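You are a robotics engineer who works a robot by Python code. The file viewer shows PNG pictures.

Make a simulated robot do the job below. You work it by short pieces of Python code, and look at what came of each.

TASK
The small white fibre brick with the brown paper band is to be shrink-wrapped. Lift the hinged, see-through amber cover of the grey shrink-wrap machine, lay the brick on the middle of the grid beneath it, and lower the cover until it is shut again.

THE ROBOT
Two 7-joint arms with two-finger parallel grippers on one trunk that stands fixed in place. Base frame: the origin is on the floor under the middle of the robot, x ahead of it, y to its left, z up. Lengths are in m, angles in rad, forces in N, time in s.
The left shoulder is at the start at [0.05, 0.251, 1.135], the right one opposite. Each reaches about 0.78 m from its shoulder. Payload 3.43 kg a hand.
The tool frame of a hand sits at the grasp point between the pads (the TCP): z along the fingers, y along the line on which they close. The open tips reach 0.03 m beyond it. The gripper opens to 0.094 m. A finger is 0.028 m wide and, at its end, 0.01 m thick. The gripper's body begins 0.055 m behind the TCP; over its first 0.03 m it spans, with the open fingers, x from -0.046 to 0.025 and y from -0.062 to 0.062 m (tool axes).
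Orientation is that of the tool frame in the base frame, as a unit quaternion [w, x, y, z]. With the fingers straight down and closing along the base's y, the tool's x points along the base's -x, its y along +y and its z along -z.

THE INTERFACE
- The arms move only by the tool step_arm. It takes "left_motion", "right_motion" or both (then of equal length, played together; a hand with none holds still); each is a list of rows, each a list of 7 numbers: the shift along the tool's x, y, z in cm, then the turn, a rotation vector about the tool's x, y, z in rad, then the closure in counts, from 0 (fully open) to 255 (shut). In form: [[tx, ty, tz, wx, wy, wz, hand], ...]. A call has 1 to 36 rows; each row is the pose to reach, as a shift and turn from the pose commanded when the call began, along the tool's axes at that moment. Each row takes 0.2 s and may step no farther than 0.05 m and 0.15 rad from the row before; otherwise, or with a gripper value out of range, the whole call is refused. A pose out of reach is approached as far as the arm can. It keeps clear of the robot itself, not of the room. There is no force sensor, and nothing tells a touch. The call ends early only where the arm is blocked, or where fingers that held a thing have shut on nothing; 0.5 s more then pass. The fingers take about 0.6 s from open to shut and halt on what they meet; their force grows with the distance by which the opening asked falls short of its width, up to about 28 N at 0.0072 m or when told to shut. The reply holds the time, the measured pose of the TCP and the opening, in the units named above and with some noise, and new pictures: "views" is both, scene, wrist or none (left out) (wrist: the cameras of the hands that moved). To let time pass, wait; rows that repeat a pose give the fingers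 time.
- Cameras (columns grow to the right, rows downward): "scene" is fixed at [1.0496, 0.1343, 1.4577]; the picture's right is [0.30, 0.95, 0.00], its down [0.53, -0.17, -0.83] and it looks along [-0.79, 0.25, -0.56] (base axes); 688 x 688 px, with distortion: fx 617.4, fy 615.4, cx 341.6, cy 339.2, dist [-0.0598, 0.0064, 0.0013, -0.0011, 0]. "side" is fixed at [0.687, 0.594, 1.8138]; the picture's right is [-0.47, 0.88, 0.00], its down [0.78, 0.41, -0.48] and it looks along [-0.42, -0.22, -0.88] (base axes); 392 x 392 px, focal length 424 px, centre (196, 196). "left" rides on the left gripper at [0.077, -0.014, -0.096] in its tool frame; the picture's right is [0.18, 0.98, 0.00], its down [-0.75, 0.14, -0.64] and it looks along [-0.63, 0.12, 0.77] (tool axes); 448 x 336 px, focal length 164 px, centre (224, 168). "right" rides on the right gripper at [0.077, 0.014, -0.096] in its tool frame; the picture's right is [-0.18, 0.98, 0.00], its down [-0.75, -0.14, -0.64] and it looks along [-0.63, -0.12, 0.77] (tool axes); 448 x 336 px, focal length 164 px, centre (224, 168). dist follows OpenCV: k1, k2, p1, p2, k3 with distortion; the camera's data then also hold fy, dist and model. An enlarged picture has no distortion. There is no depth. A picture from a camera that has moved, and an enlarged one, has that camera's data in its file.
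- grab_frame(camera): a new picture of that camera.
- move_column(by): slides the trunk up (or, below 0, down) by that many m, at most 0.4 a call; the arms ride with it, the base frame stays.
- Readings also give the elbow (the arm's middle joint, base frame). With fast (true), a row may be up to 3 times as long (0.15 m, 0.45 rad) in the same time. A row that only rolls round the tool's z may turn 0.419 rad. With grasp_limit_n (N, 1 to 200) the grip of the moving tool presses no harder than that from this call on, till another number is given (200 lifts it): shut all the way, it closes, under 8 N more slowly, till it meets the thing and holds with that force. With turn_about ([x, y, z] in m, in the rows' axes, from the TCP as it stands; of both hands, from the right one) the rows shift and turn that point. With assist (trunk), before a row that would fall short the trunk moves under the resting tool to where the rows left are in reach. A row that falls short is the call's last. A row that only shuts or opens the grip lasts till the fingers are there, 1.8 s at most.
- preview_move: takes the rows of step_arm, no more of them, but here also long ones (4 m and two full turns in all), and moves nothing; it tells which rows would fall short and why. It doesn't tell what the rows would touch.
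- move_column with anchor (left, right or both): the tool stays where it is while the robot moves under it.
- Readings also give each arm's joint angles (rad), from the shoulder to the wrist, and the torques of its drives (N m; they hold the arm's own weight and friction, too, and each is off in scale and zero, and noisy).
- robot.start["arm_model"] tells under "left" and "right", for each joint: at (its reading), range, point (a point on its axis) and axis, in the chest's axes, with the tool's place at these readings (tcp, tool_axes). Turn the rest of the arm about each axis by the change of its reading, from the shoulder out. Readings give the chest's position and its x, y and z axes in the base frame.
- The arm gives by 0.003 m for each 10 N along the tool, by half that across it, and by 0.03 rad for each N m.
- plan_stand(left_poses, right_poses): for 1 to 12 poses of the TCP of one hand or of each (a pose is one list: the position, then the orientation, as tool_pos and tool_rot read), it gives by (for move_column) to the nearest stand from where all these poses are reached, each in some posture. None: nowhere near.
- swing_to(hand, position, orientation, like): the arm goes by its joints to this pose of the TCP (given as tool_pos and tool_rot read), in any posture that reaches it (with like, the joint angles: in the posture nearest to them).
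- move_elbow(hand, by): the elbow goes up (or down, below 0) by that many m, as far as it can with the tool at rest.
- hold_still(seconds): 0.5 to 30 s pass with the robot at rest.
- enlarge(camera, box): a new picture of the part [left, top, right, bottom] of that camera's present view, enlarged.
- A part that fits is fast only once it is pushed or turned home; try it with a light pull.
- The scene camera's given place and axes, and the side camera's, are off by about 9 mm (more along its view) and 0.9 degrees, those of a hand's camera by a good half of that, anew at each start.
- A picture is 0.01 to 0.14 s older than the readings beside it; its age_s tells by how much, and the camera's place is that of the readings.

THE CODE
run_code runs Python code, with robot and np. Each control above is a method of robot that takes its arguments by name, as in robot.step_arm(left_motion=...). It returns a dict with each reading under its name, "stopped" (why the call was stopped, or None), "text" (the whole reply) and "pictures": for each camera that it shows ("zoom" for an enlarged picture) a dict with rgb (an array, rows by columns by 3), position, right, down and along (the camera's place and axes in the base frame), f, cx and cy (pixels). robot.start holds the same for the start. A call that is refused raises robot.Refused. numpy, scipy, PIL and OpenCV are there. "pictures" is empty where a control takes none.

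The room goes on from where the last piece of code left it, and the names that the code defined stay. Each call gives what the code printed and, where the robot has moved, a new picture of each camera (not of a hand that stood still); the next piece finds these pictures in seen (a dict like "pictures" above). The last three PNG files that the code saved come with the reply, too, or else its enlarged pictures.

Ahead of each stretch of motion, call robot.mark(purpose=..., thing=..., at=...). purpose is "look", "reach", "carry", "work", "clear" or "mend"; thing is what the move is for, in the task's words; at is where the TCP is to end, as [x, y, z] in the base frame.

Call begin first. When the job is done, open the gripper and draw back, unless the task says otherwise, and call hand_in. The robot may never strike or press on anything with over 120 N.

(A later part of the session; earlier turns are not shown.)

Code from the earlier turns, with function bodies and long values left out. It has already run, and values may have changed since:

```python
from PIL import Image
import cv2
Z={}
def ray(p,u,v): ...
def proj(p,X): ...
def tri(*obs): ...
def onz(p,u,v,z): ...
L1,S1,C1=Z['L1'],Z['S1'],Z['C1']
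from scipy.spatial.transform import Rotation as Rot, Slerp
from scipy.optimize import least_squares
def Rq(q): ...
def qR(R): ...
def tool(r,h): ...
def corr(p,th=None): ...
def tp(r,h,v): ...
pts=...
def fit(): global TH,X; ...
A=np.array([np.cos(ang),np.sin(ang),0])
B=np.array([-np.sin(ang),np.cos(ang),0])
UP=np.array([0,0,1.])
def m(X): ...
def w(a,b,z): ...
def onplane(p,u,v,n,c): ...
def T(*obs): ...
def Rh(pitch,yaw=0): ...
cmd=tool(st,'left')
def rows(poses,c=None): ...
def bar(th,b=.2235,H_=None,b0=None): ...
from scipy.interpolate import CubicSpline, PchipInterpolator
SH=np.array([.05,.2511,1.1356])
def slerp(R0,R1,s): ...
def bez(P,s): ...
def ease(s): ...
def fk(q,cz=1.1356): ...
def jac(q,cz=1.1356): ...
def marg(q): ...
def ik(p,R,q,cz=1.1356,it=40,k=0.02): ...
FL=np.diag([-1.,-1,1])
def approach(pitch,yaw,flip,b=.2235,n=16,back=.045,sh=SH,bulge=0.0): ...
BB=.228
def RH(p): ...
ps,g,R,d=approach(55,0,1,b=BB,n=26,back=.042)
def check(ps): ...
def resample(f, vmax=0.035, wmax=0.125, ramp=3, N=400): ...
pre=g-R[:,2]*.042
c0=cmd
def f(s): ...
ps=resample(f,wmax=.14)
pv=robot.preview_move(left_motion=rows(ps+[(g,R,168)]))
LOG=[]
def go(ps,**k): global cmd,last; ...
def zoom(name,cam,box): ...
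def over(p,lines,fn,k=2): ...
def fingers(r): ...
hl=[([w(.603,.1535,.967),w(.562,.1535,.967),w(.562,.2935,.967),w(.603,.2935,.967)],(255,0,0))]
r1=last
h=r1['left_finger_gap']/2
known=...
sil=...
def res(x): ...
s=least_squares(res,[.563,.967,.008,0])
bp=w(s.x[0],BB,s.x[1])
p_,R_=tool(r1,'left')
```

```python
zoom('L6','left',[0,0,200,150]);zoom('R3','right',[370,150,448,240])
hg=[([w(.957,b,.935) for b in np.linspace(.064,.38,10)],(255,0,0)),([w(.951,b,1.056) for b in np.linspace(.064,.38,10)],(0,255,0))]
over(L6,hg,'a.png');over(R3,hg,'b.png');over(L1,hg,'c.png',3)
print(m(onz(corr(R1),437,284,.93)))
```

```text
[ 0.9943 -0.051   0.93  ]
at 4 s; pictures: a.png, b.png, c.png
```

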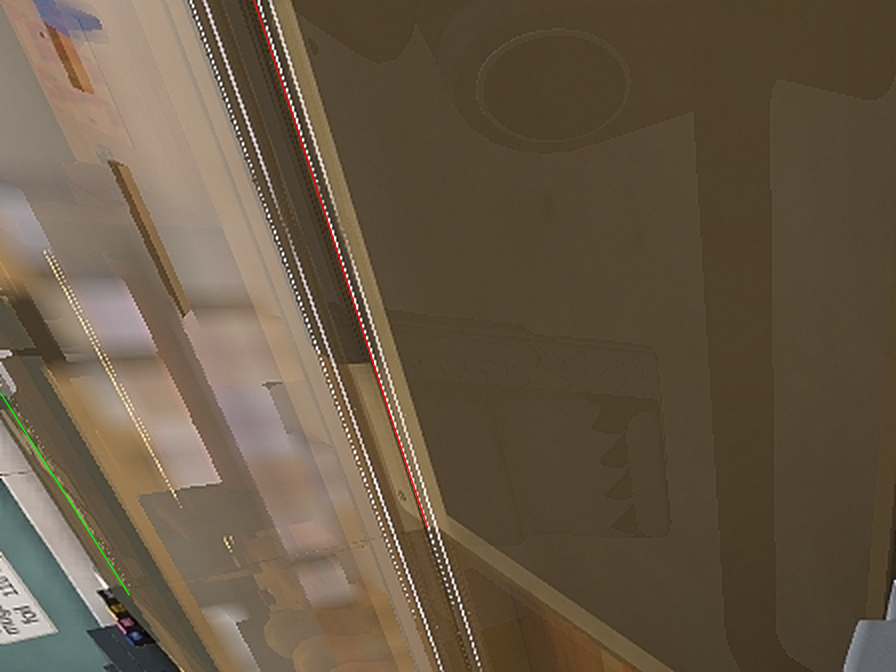

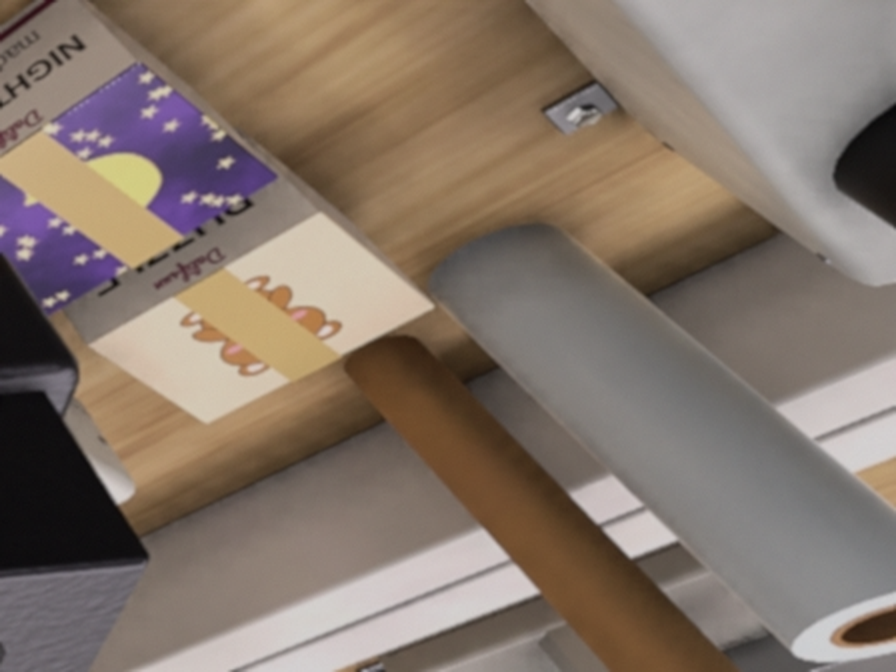

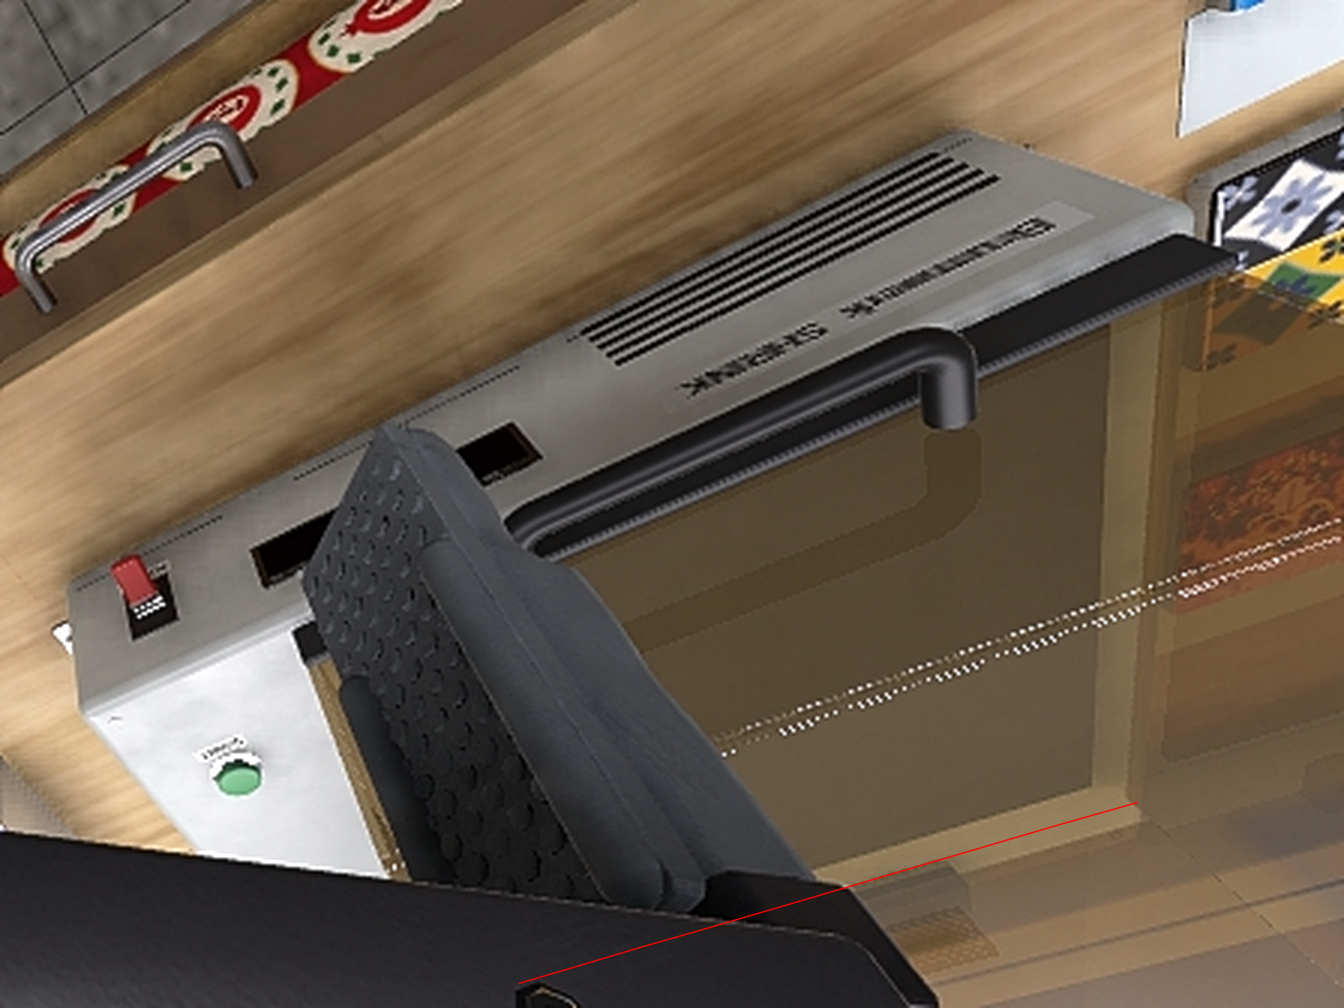

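```python
zoom('L7','left',[50,65,130,125]);zoom('L8','left',[20,0,120,75]);zoom('L9','left',[0,30,100,140])
def enh(p,fn,k=2):
    im=p['rgb'].astype(float);lo,hi=np.percentile(im,[.5,99]);im=np.clip((im-lo)/(hi-lo),0,1)**.7*255
    Image.fromarray(im.astype(np.uint8)).resize((im.shape[1]*k,im.shape[0]*k),Image.LANCZOS).save(fn)
enh(L7,'a.png');enh(L8,'b.png')
im=L1['rgb'][250:336,270:400].astype(float);im=np.clip((im-40)/110,0,1)*255
Image.fromarray(im.astype(np.uint8)).resize((1170,774),Image.BICUBIC).save('c.png')
print(T((L1,945/3,862/3),(L6,368/2,365/2)),T((L1,972/3,895/3),(L6,335/2,364/2)))
```

```text
(array([0.951 , 0.2931, 0.9397]), [1.5, 1.5]) (array([0.9988, 0.3055, 0.9378]), [1.9, 1.9])
at 4 s; pictures: a.png, b.png, c.png
```

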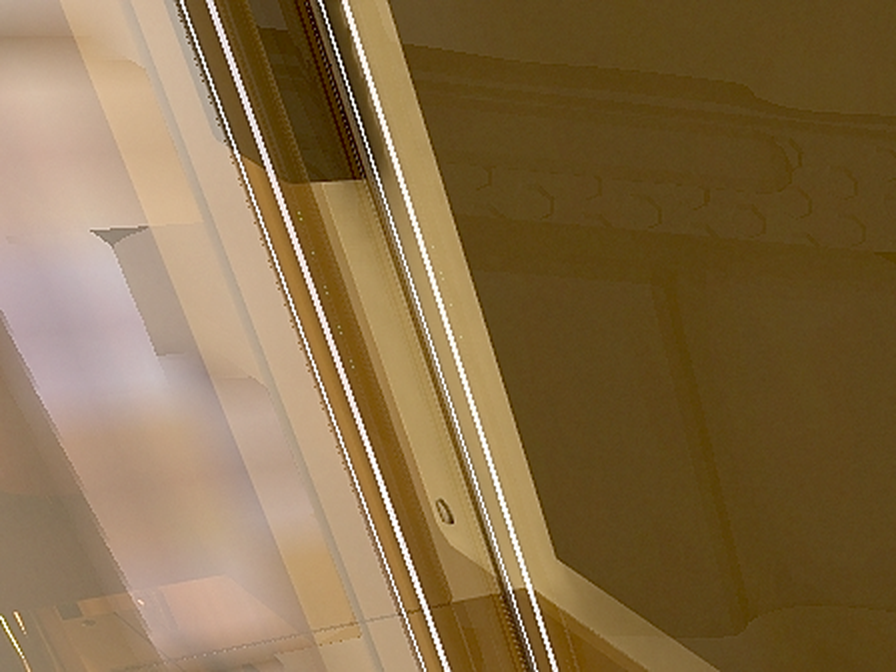

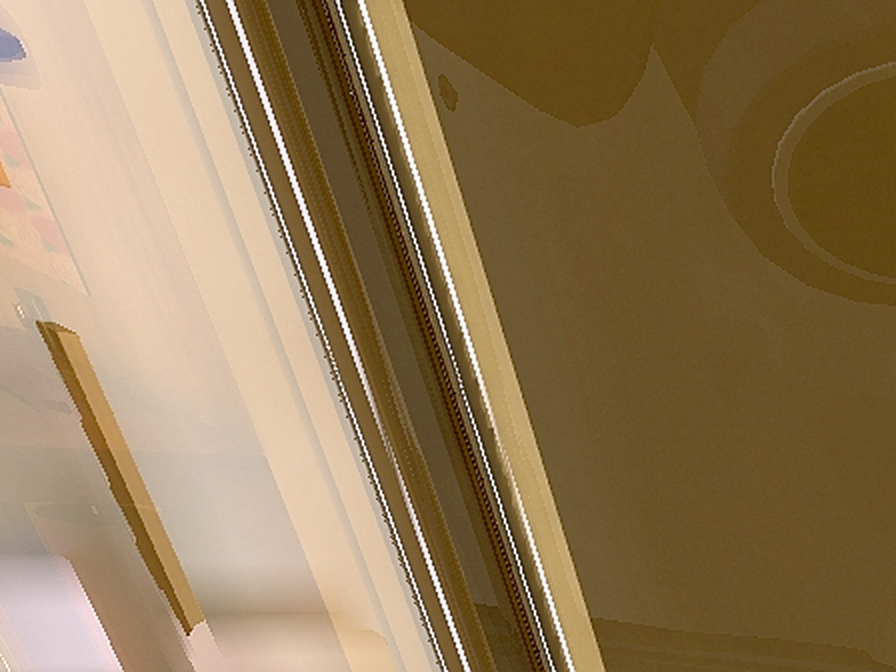

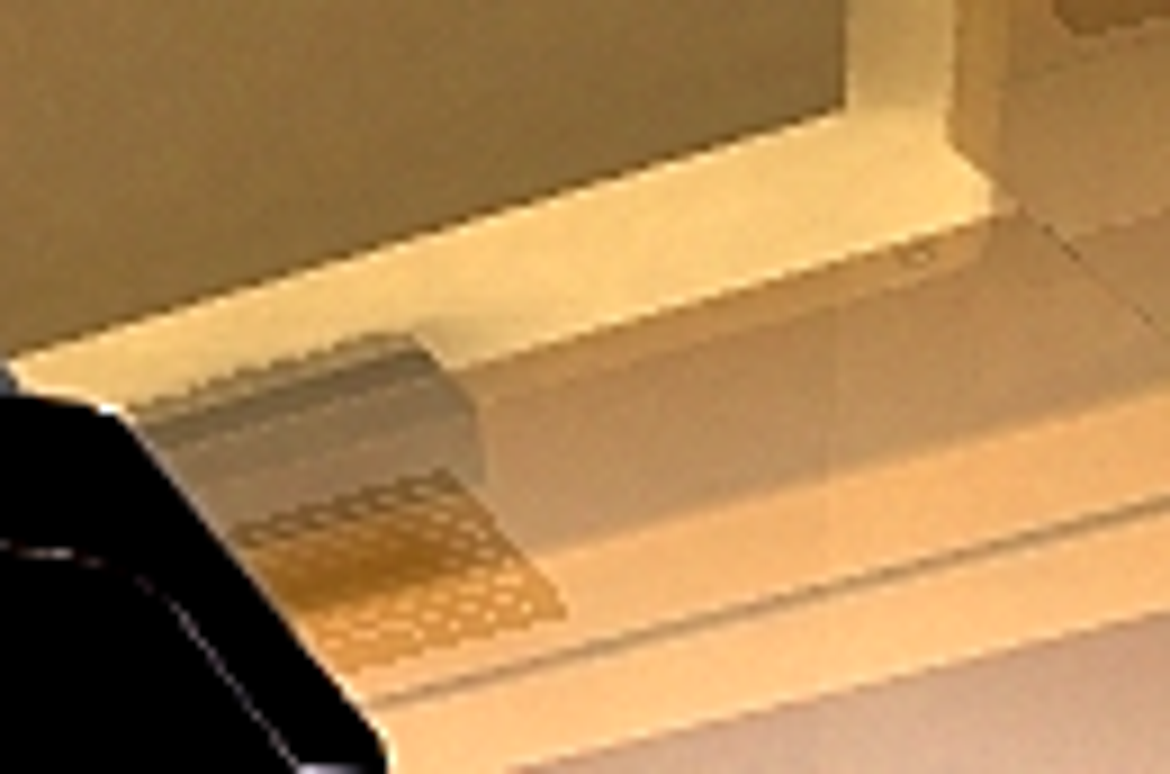

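```python
bar0=np.array([.564,.9692]);H=np.array([.960,.940])
R=RH(55);g=bar(0,BB)-R[:,2]*.008
c0=cmd;dl=R.T@(g-c0[0])
ps=[(c0[0]+R@(dl*np.array([1,min(1,s*2.5),s])),R,gg) for s,gg in ((.12,182),(.35,182),(.62,182),(.87,182),(1,182))]
ps+=[(g,R,255)]
print(check(ps),robot.preview_move(left_motion=rows(ps))['text'])
robot.mark(purpose='reach',thing='handle of the amber cover',at=[float(x) for x in g])
r2=go(ps,grasp_limit_n=20)
zoom('L10','left',[100,0,350,188]);zoom('C7','scene',[375,215,490,330])
hl=[([w(.601,.15,.9692),w(.564,.15,.9692),w(.564,.29,.9692),w(.601,.29,.9692)],(255,0,0))]
over(L10,hl+fingers(last),'a.png',2);over(C7,hl+fingers(last),'b.png',1)
```

```text
(6, np.float64(0.0109), 0.0) every row is in reach
clock: 7.3
left_tool_pos: [0.2347, 0.5566, 0.977]
left_tool_rot: [-0.28, 0.882, -0.362, 0.117]
left_finger_gap: 0.0141
left_joint angles: [1.1, 2.32, -1.37, 2.391, -2.058, 0.904, -0.398]
left_joint torques: [-2.64, 4.48, 2.34, 1.31, 0.39, 0.29, -0.22]
left_elbow: [-0.1169, 0.4822, 1.2243]
right_tool_pos: [0.3358, 0.0553, 1.1678]
right_tool_rot: [0.0, -0.001, 1.0, 0.001]
right_finger_gap: 0.0938
right_joint angles: [2.053, -0.037, -1.351, 1.393, -1.117, 1.829, -1.6]
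right_joint torques: [10.82, 2.13, 4.89, -1.92, 0.13, -0.04, -0.08]
right_elbow: [0.3106, -0.2204, 1.276]
left joints allow a turn about the tool's z of: [3.316, -4.189]
trunk travel left (down, up): [-0.351, 0.081]
chest position: [0.0006, -0.0003, 1.1355]
chest axes: [[1.0, 0.0, -0.0004], [0.0, 1.0, 0.0002], [0.0004, -0.0002, 1.0]]
at [0.5595 0.2276 0.977 ] err [ 0.0001 -0.0004  0.0012] [ 0.0054 -0.0001 -0.0064] stopped None
at 7 s; pictures: scene, left, side, a.png, b.png
```

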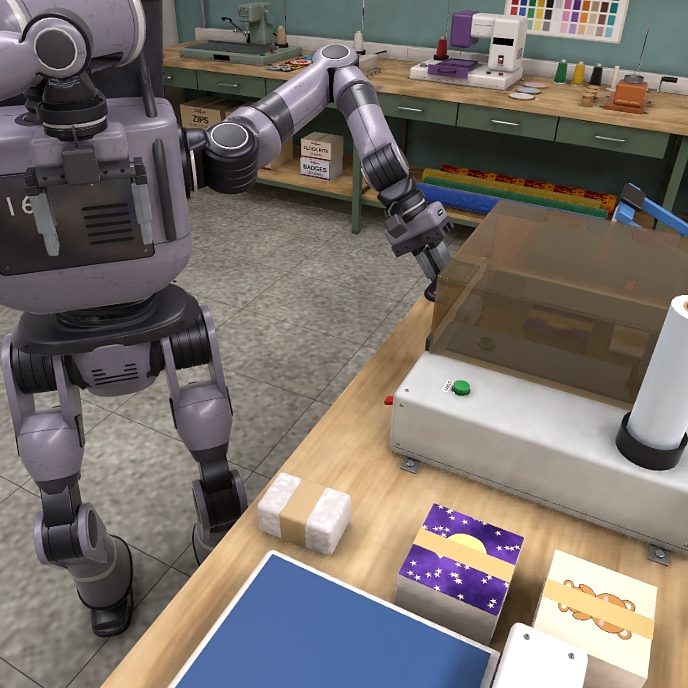

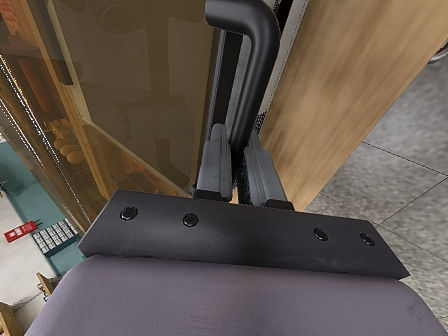

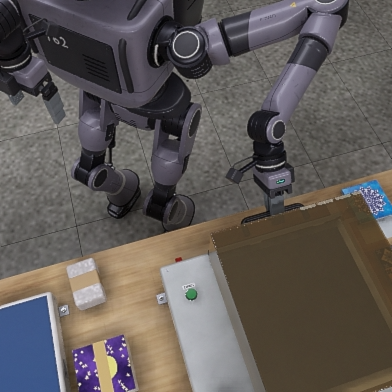

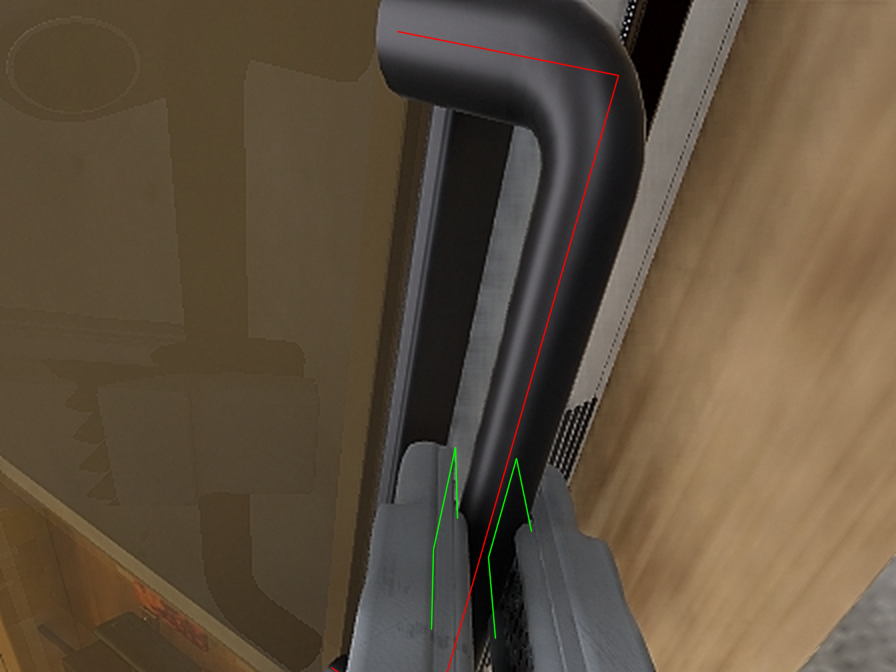

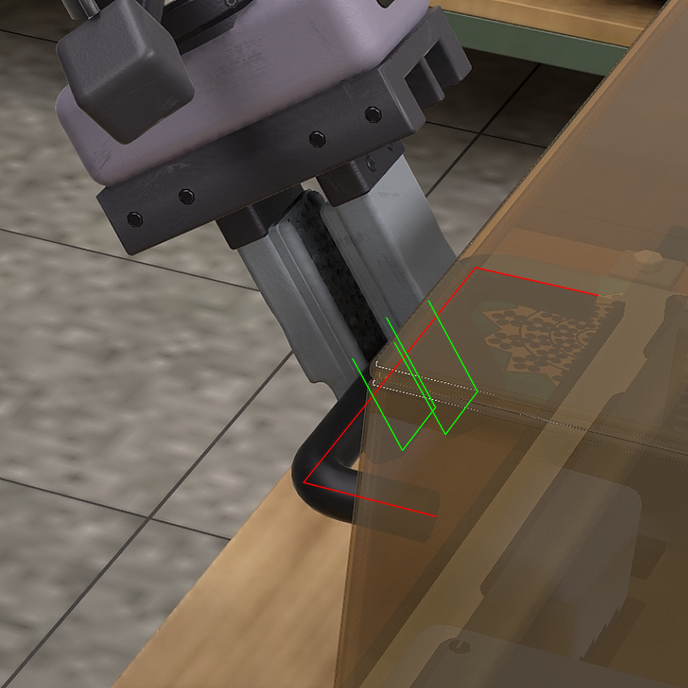

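```python
pit=PchipInterpolator([-5,0,30,55,65,75,80,85],[55,55,46,35,28,18,10,0])
def arc(th,g=255,dep=.008):
    R=RH(float(pit(th)));return bar(th,BB)-R[:,2]*dep,R,g
ps=resample(lambda s:arc(22*s),vmax=.018,ramp=4)
print(check(ps),robot.preview_move(left_motion=rows(ps+[arc(t) for t in range(30,81,5)]))['text'])
robot.mark(purpose='work',thing='lift the amber cover',at=[float(x) for x in arc(65)[0]])
r3=go(ps)
zoom('L11','left',[100,0,350,188])
def rotc(a,b,z,th): return bar(th,b,b0=np.array([a,z]))
def cover(th):
    L=[([rotc(a,b,.9692,th) for a,b in ((.601,.15),(.564,.15),(.564,.29),(.601,.29))],(255,0,0))]
    for z in (.931,1.056): L.append(([rotc(a,b,z,th) for a,b in ((.951,.064),(.8,.064),(.603,.064),(.603,.38),(.8,.38),(.951,.38))],(0,255,255)))
    for b in (.064,.38): L.append(([rotc(.603,b,z,th) for z in (.931,1.056)],(0,255,255)))
    return L
over(L11,cover(22)[:1]+fingers(last),'a.png',2)
def grab(cam):
    p=robot.grab_frame(camera=cam)['pictures'][cam];p['cam']=cam;return p
sc3=grab('scene');sd3=grab('side');lf3=grab('left')
over(sc3,cover(22),'b.png',2);over(sd3,cover(22),'c.png',3)
```

```text
(13, np.float64(0.0165), 0.0154) every row is in reach
clock: 10.3
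left_tool_pos: [0.2583, 0.5805, 1.121]
left_tool_rot: [-0.315, 0.87, -0.357, 0.13]
left_finger_gap: 0.014
left_joint angles: [1.061, 2.337, -0.85, 2.196, -1.614, 1.147, -0.682]
left_joint torques: [1.02, 5.9, 7.07, -4.49, -1.64, -1.58, -0.01]
left_elbow: [-0.1158, 0.4765, 1.2424]
right_tool_pos: [0.3352, 0.0552, 1.1681]
right_tool_rot: [0.0, -0.001, 1.0, 0.001]
right_finger_gap: 0.0938
right_joint angles: [2.053, -0.037, -1.351, 1.393, -1.117, 1.827, -1.599]
right_joint torques: [10.41, 1.99, 4.91, -2.19, 0.13, -0.15, -0.09]
right_elbow: [0.3106, -0.2204, 1.276]
left joints allow a turn about the tool's z of: [2.269, -3.665]
trunk travel left (down, up): [-0.351, 0.081]
chest position: [0.0001, -0.0005, 1.1358]
chest axes: [[1.0, 0.0, 0.0003], [0.0, 1.0, 0.0003], [-0.0003, -0.0003, 1.0]]
at [0.5931 0.2278 1.121 ] err [-0.0054 -0.0002 -0.0005] [-0.0181 -0.003  -0.0055] stopped None
at 10 s; pictures: scene, left, side, a.png, b.png, c.png
```

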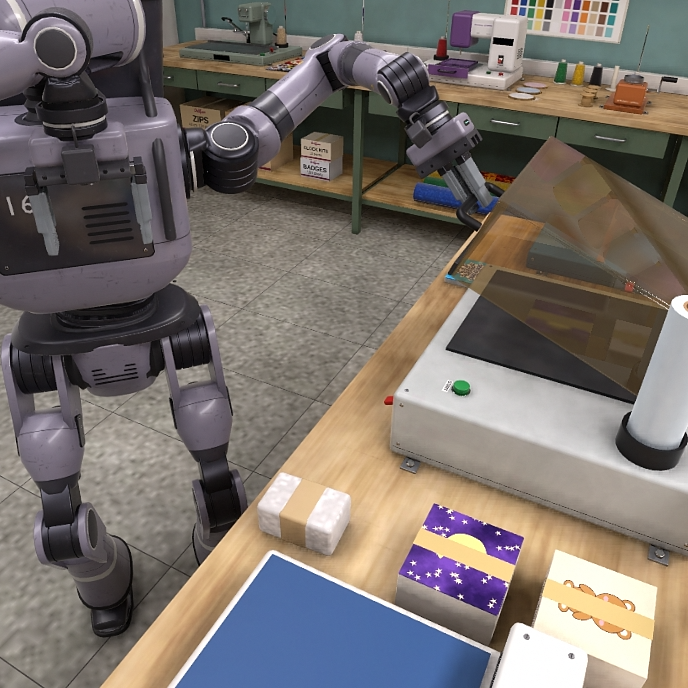

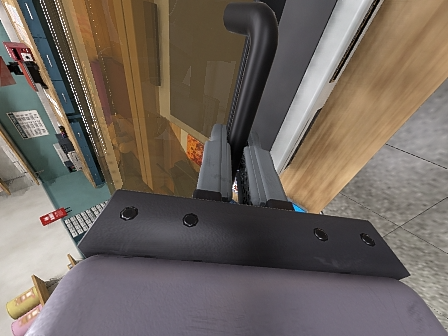

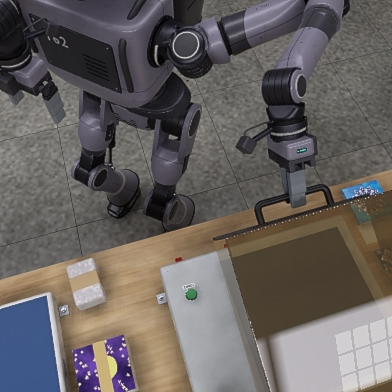

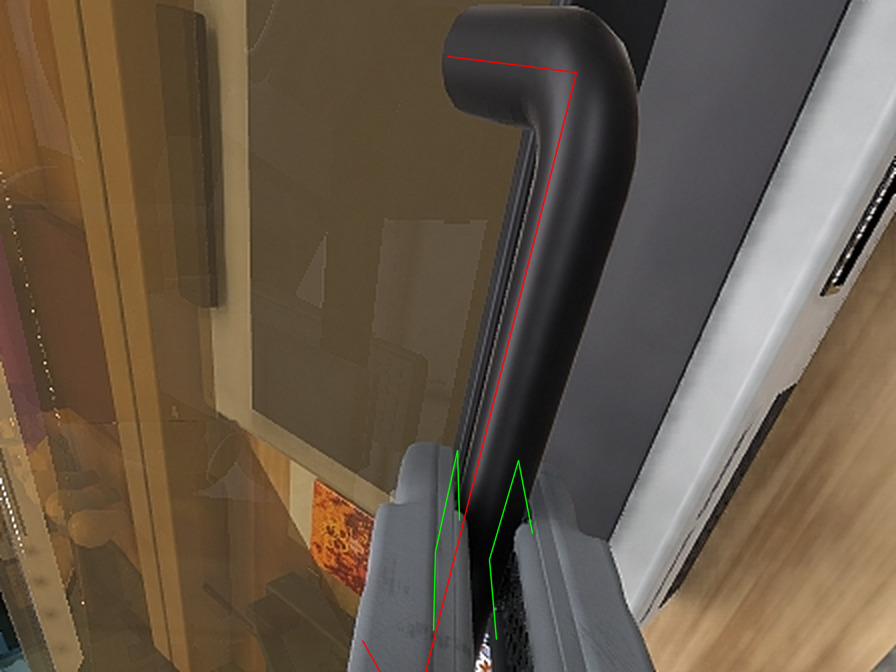

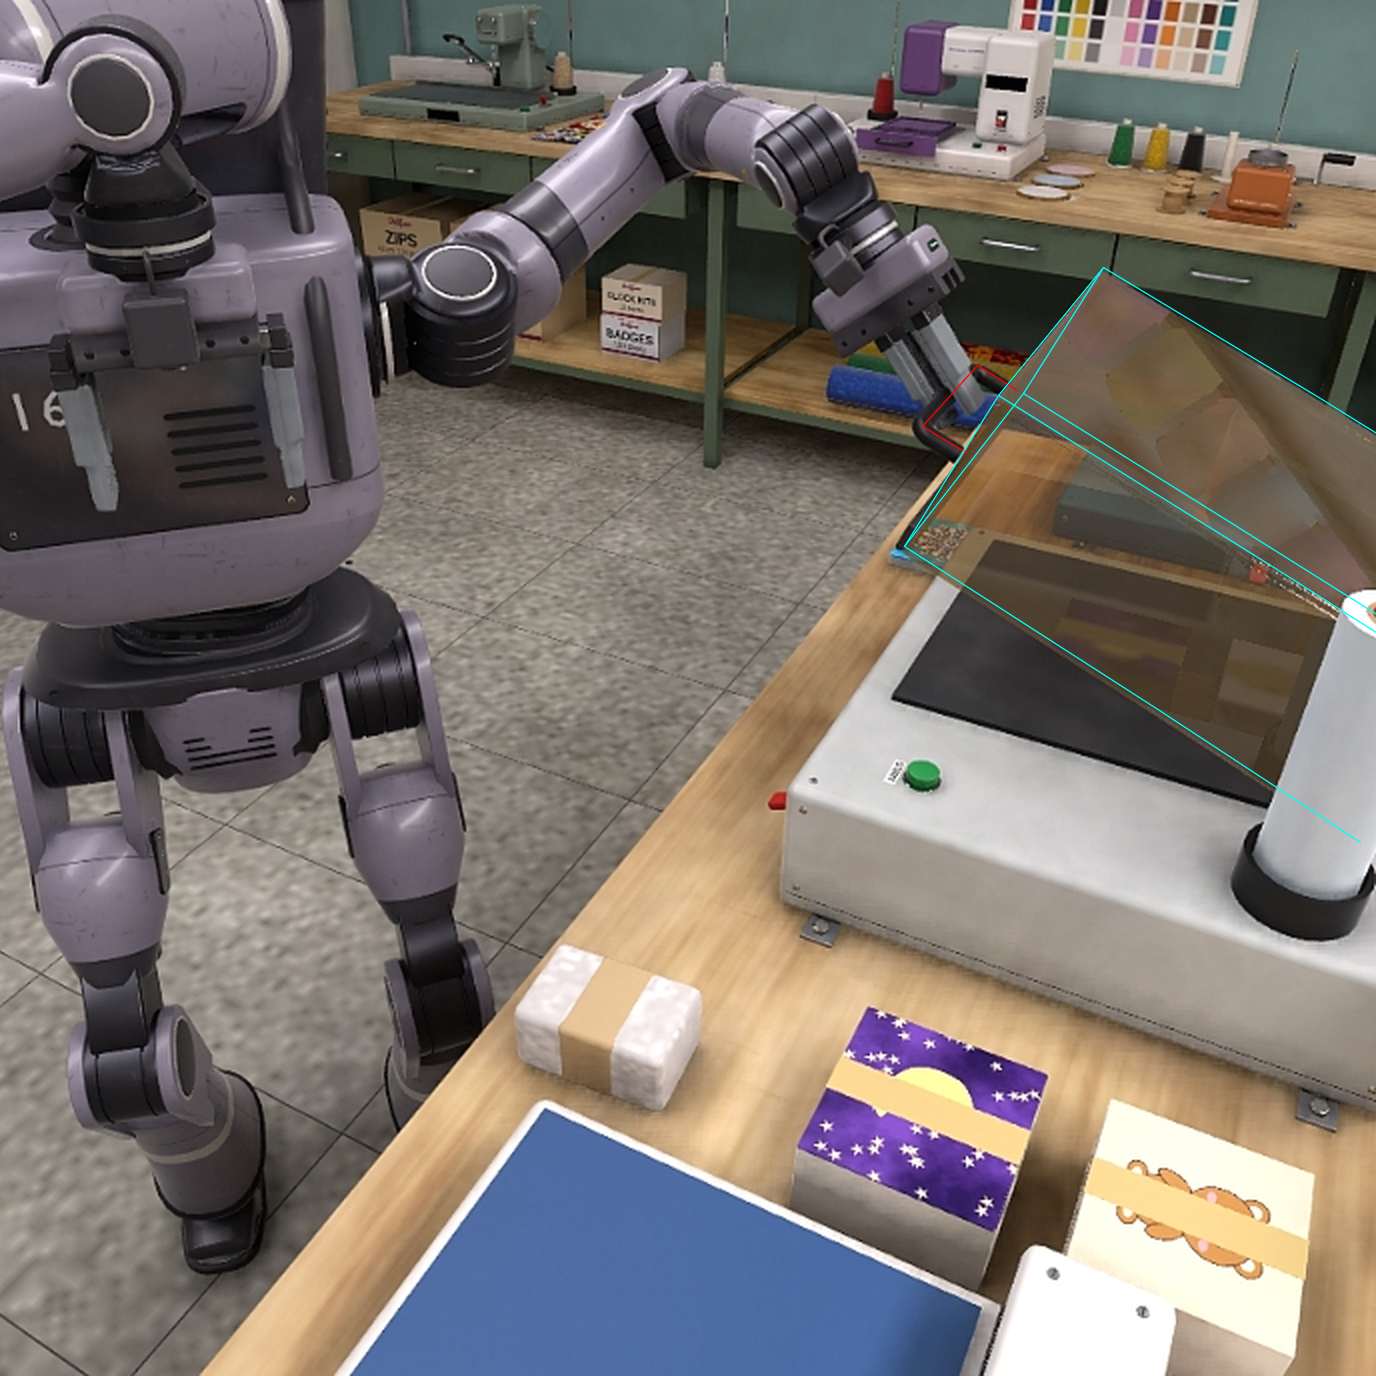

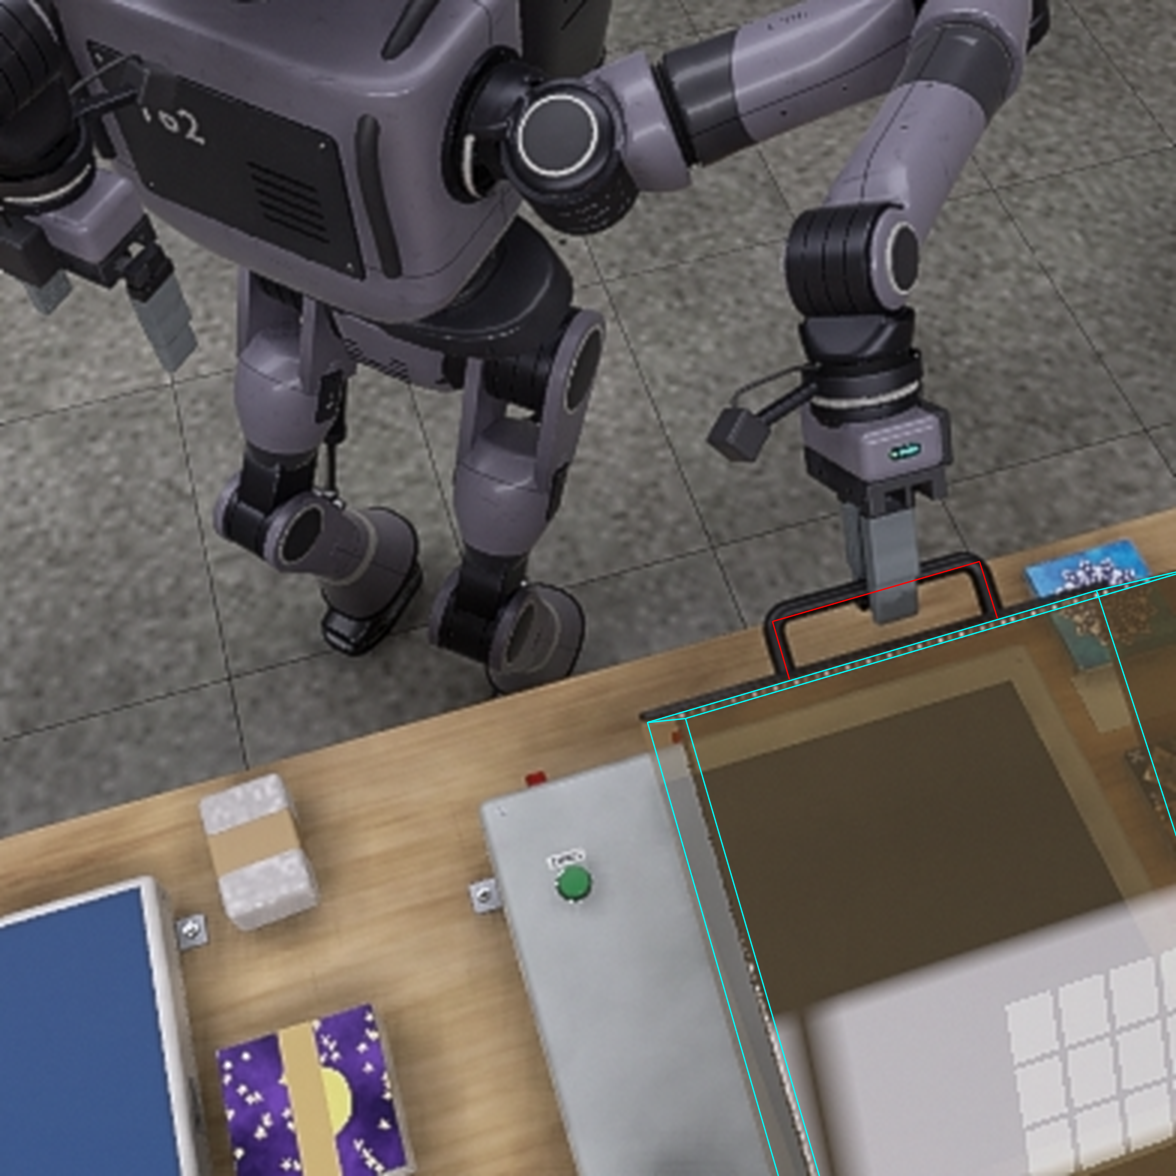

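```python
zoom('L12','left',[100,0,220,90]);zoom('C8','scene',[435,125,595,290]);zoom('S9','side',[205,150,340,285])
enh(L12,'a.png');Image.fromarray(C8['rgb']).resize((1376,1376),Image.LANCZOS).save('b.png');Image.fromarray(S9['rgb']).resize((1176,1176),Image.LANCZOS).save('c.png')
```

```text
at 10 s; pictures: a.png, b.png, c.png
```

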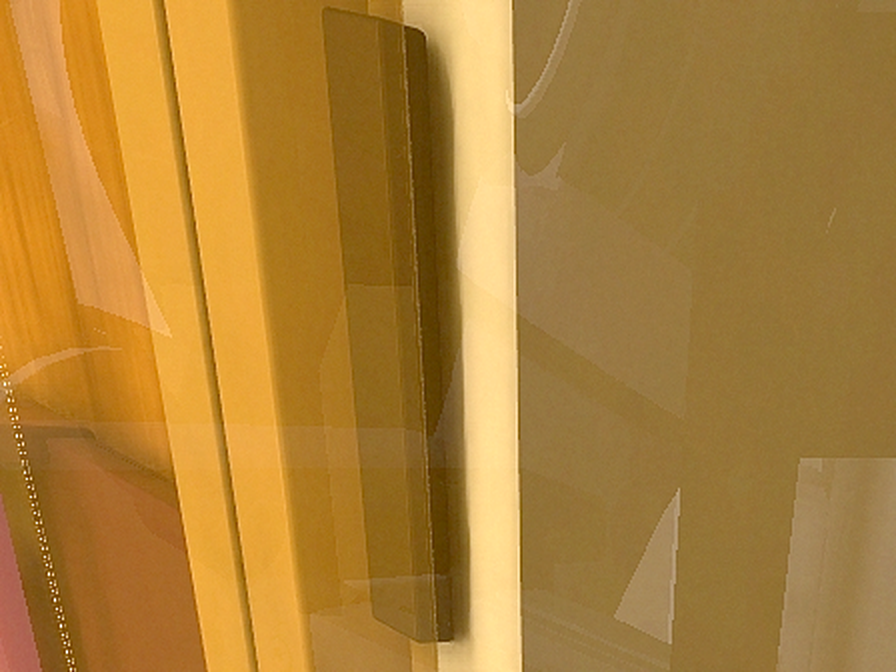

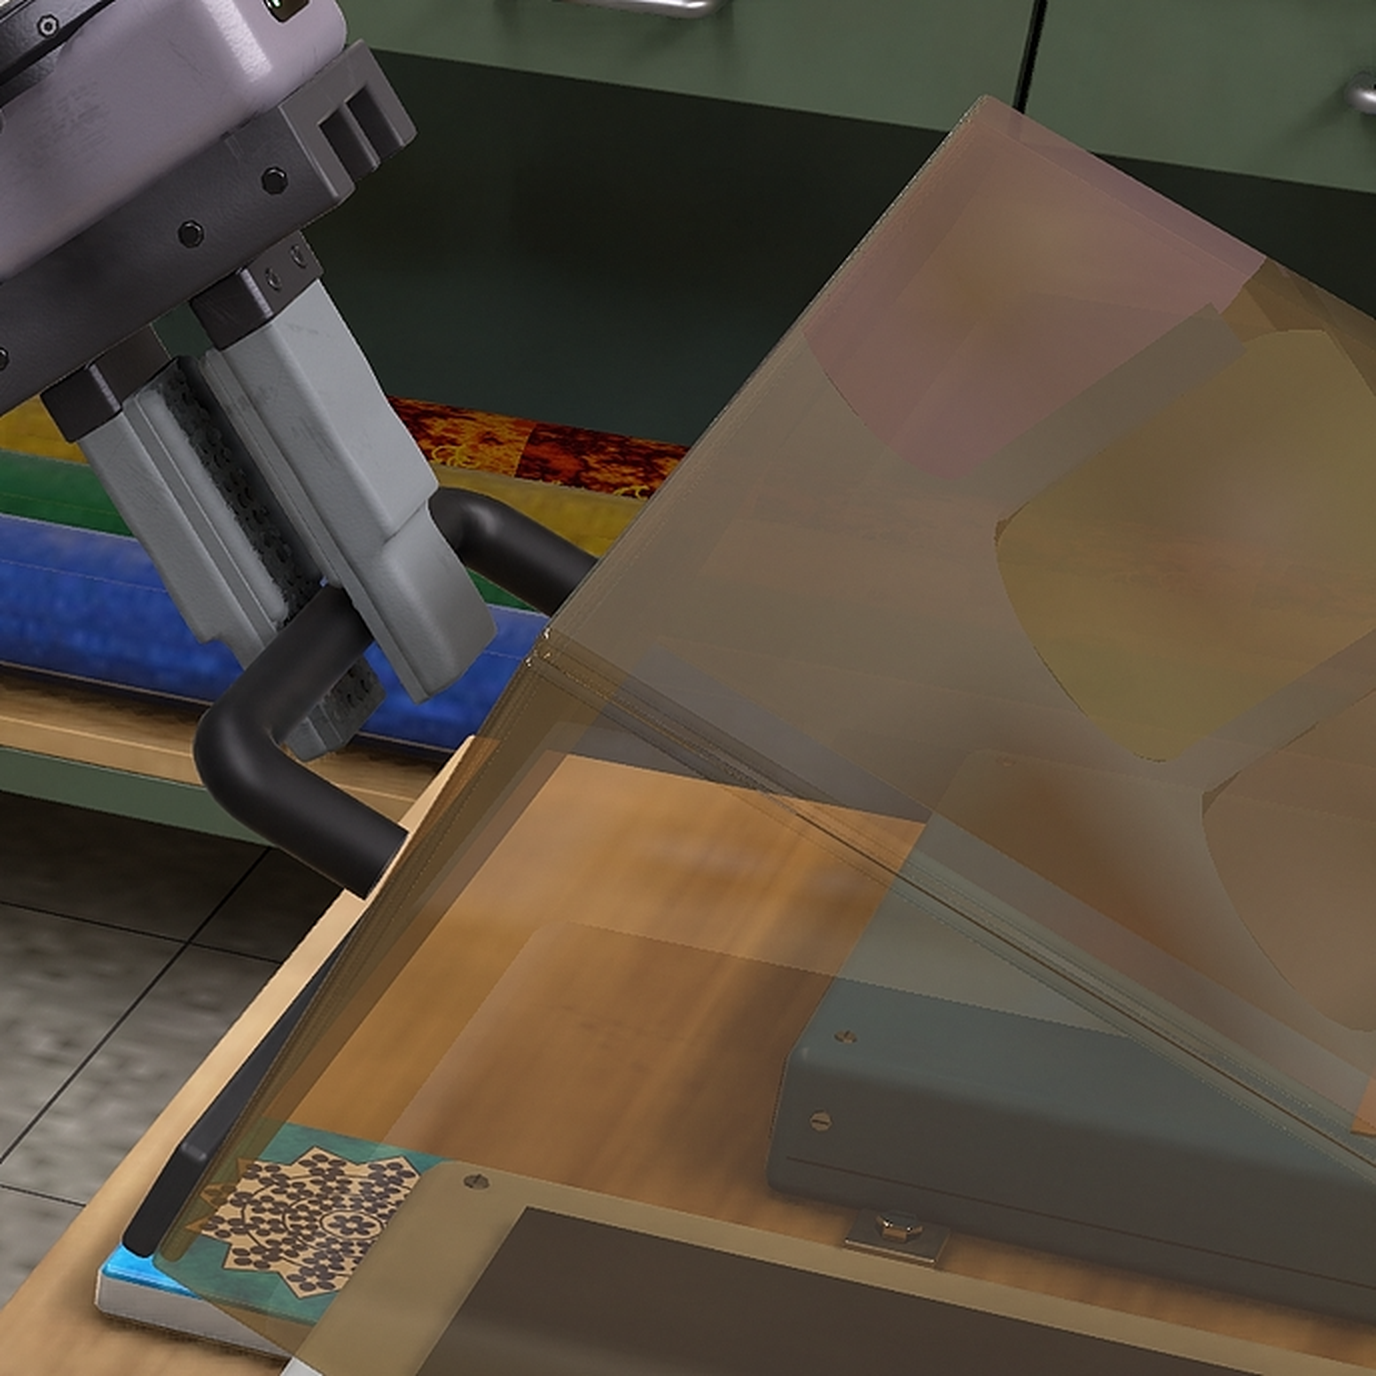

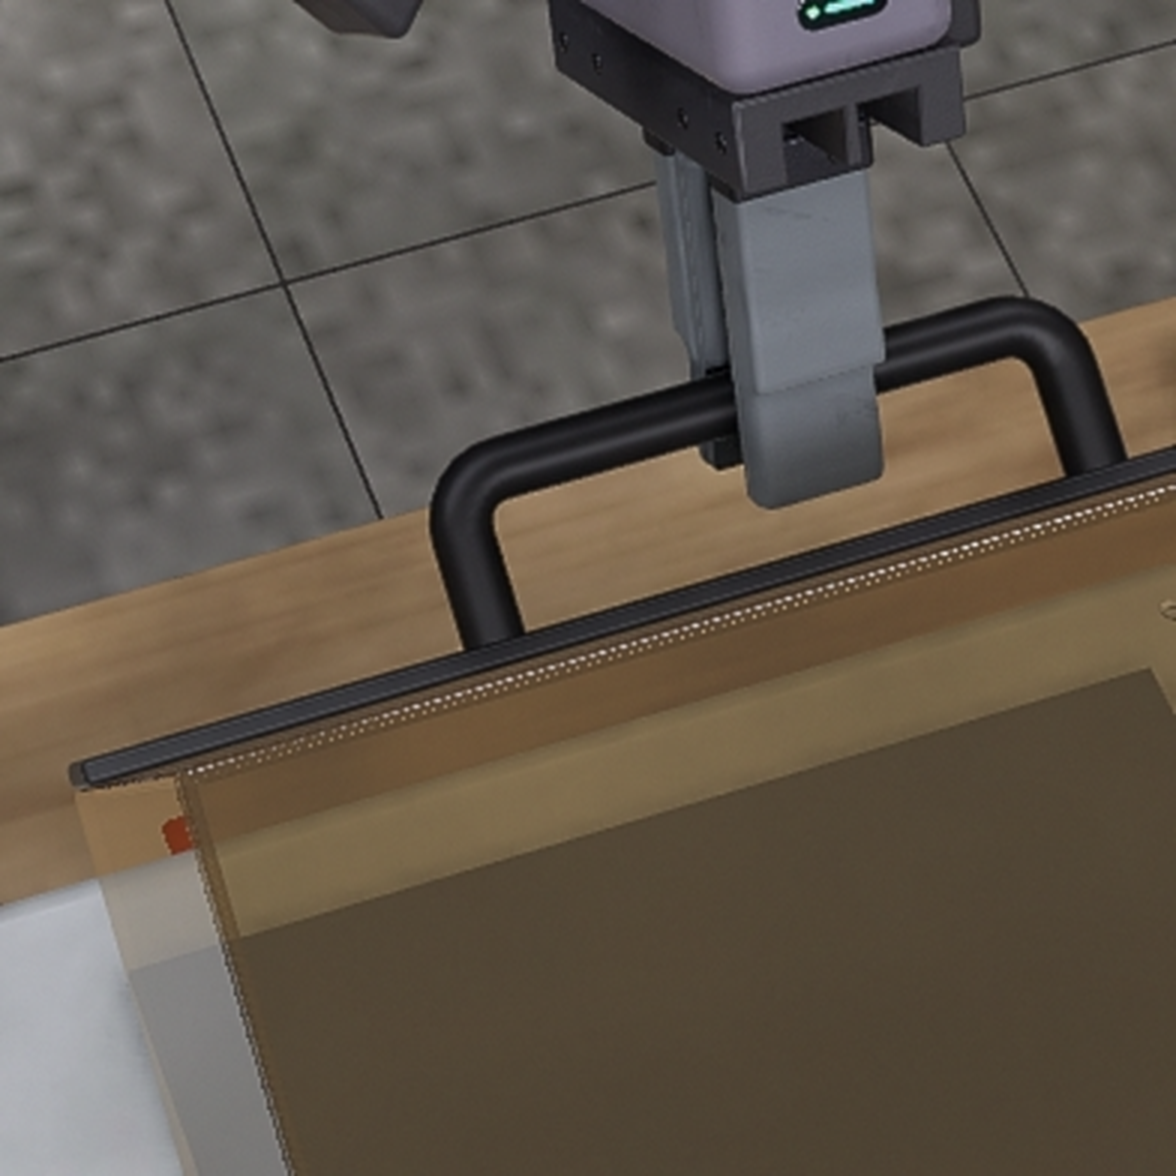

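```python
def onb(p,u,v,b): return m(onplane(corr(p),u,v,B,b))[[0,2]]
pairs=[(onb(C5,238,68,.064),onb(C8,547/2,632/2,.064)),(onb(C5,181,543,.064),onb(C8,155/2,1262/2,.064)),(onb(C5,165,458,.064),onb(C8,181/2,1146/2,.064)),(onb(C1,264,46,.38),onb(C8,985/2,95/2,.38))]
for a,b in pairs: print(a,b)
e0=[onb(C1,108,383,.064),onb(C1,555,510,.064)];e1=[onb(C8,155/2,1262/2,.064),onb(sc3,1272/2,793/2,.064)]
t0=[onb(C1,264,46,.38),onb(C1,688,130,.38)];t1=[onb(C8,985/2,95/2,.38),onb(sc3,688,437/2,.38)]
for e in (e0,e1,t0,t1): d=e[1]-e[0];print(np.degrees(np.arctan2(-d[1],d[0])))
def rot2(x,h,th):
    t=np.radians(th);d=x-h;return h+np.array([d[0]*np.cos(t)+d[1]*np.sin(t),-d[0]*np.sin(t)+d[1]*np.cos(t)])
for ha in (.95,.96,.97,.98):
    s=least_squares(lambda x:np.concatenate([rot2(a,np.array([ha,x[0]]),x[1])-b for a,b in pairs])*1000,[.94,22]);print(ha,s.x,s.fun)
print(T((S9,182/3,774/3),(C8,547/2,632/2)),T((S9,77/3,790/3),(C8,155/2,1262/2)))
print('block', m(onz(corr(L12),453/2,641/2,.93)),m(onz(corr(L12),426/2,33/2,.93)))
for b,uv in ((.145,(403,22)),(.145,(323,7)),(.295,(420,641)),(.295,(372,618))): print(onb(L12,uv[0]/2,uv[1]/2,b))
print('plate FL',T((C8,527/2,1207/2),(S9,1149/3,668/3)),'screw',T((C8,477/2,1181/2),(S9,1170/3,609/3)))
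print('plate RL',T((L1,1092/3,784/3),(L11,253/2,408/2)))
```

```text
[0.6068 1.0565] [0.6727 1.1784]
[0.6056 0.9288] [0.6254 1.0607]
[0.5995 0.9512] [0.6274 1.0825]
[0.6065 1.0589] [0.6723 1.1781]
-0.4573239989192044
22.193439723740713
0.9248577861827172
21.9600849338404
0.95 [ 0.9468 22.0608] [ 0.427  -0.9834 -1.4192 -1.212  -0.5558  0.0725  1.4474  1.6062]
0.96 [ 0.9434 21.4336] [-0.1283 -0.6129 -0.6805 -1.3719 -0.0699 -0.0583  0.8673  1.9832]
0.97 [ 0.9399 20.8396] [-0.6589 -0.2739  0.0195 -1.5219  0.3903 -0.1833  0.3132  2.3281]
0.98 [ 0.9365 20.2765] [-1.1661  0.037   0.6836 -1.6629  0.8269 -0.3029 -0.2164  2.6444]
(array([0.6718, 0.061 , 1.1801]), [1.6, 1.6]) (array([0.6249, 0.0613, 1.0626]), [1.3, 1.3])
block [0.9739 0.3013 0.93  ] [0.9728 0.1414 0.93  ]
[0.86   1.0084]
[0.8961 1.0046]
[0.9573 0.9534]
[0.9825 0.9556]
plate FL (array([0.6253, 0.3609, 0.9319]), [0.4, 0.4]) screw (array([0.6102, 0.3759, 0.9277]), [0.4, 0.4])
plate RL (array([0.9211, 0.358 , 0.9381]), [0.1, 0.1])
at 10 s; pictures: none, as the robot has not moved
```

```python
H=np.array([.959,.946])
def blend(th0,th1,g=255):
    off=cmd[0]-arc(th0)[0]
    def f(s):
        p,R,_=arc(th0+(th1-th0)*s);return p+off*max(0,1-s*4),R,g
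    return f
def wrist(r):
    q=np.array(r['left_joint angles']);t=np.array(r['left_joint torques']);p,R,P,AX=fk(q,r['chest position'][2])
    M=np.linalg.solve(AX[4:],t[4:]);Mg=np.cross(R[:,2],UP)*.8
    return R.T@M,R.T@(M-Mg)
ps=resample(blend(22,52),vmax=.022,ramp=4)
print(check(ps),robot.preview_move(left_motion=rows(ps+[arc(t) for t in range(55,81,5)]))['text'])
r4=go(ps)
for r in (r1,r2,r3,r4): print(wrist(r))
sc4=grab('scene');sd4=grab('side');lf4=grab('left')
over(sc4,cover(52),'b.png',2)
```

```text
(14, np.float64(0.02), 0.0228) every row is in reach
clock: 13.4
left_tool_pos: [0.3513, 0.6716, 1.2783]
left_tool_rot: [-0.41, 0.827, -0.345, 0.169]
left_finger_gap: 0.014
left_joint angles: [0.565, 2.089, -0.19, 1.531, -1.646, 1.229, -0.949]
left_joint torques: [2.9, 9.27, 5.35, -2.76, -1.08, -1.76, 0.05]
left_elbow: [-0.0103, 0.5117, 1.2678]
right_tool_pos: [0.3361, 0.0558, 1.1699]
right_tool_rot: [0.001, -0.001, 1.0, 0.001]
right_finger_gap: 0.0938
right_joint angles: [2.051, -0.037, -1.353, 1.395, -1.117, 1.827, -1.599]
right_joint torques: [10.46, 1.7, 5.03, -2.11, 0.18, -0.03, -0.1]
right_elbow: [0.3108, -0.2212, 1.2753]
left joints allow a turn about the tool's z of: [1.92, -4.014]
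trunk travel left (down, up): [-0.351, 0.081]
chest position: [-0.0018, -0.0003, 1.1362]
chest axes: [[1.0, 0.0, 0.0007], [0.0, 1.0, 0.0008], [-0.0007, -0.0008, 1.0]]
at [0.7233 0.2265 1.2783] err [-0.0044 -0.0015  0.002 ] [-0.0125  0.0007  0.0047] stopped None
(array([ 0.53  , -0.0482, -0.    ]), array([ 0.0726, -0.046 , -0.    ]))
(array([-0.7295, -0.0079,  0.22  ]), array([-1.1911, -0.0107,  0.22  ]))
(array([2.3892, 0.0953, 0.01  ]), array([1.8769, 0.0924, 0.01  ]))
(array([ 2.1087,  0.0789, -0.05  ]), array([ 1.4737,  0.0798, -0.05  ]))
at 13 s; pictures: scene, left, side, b.png
```

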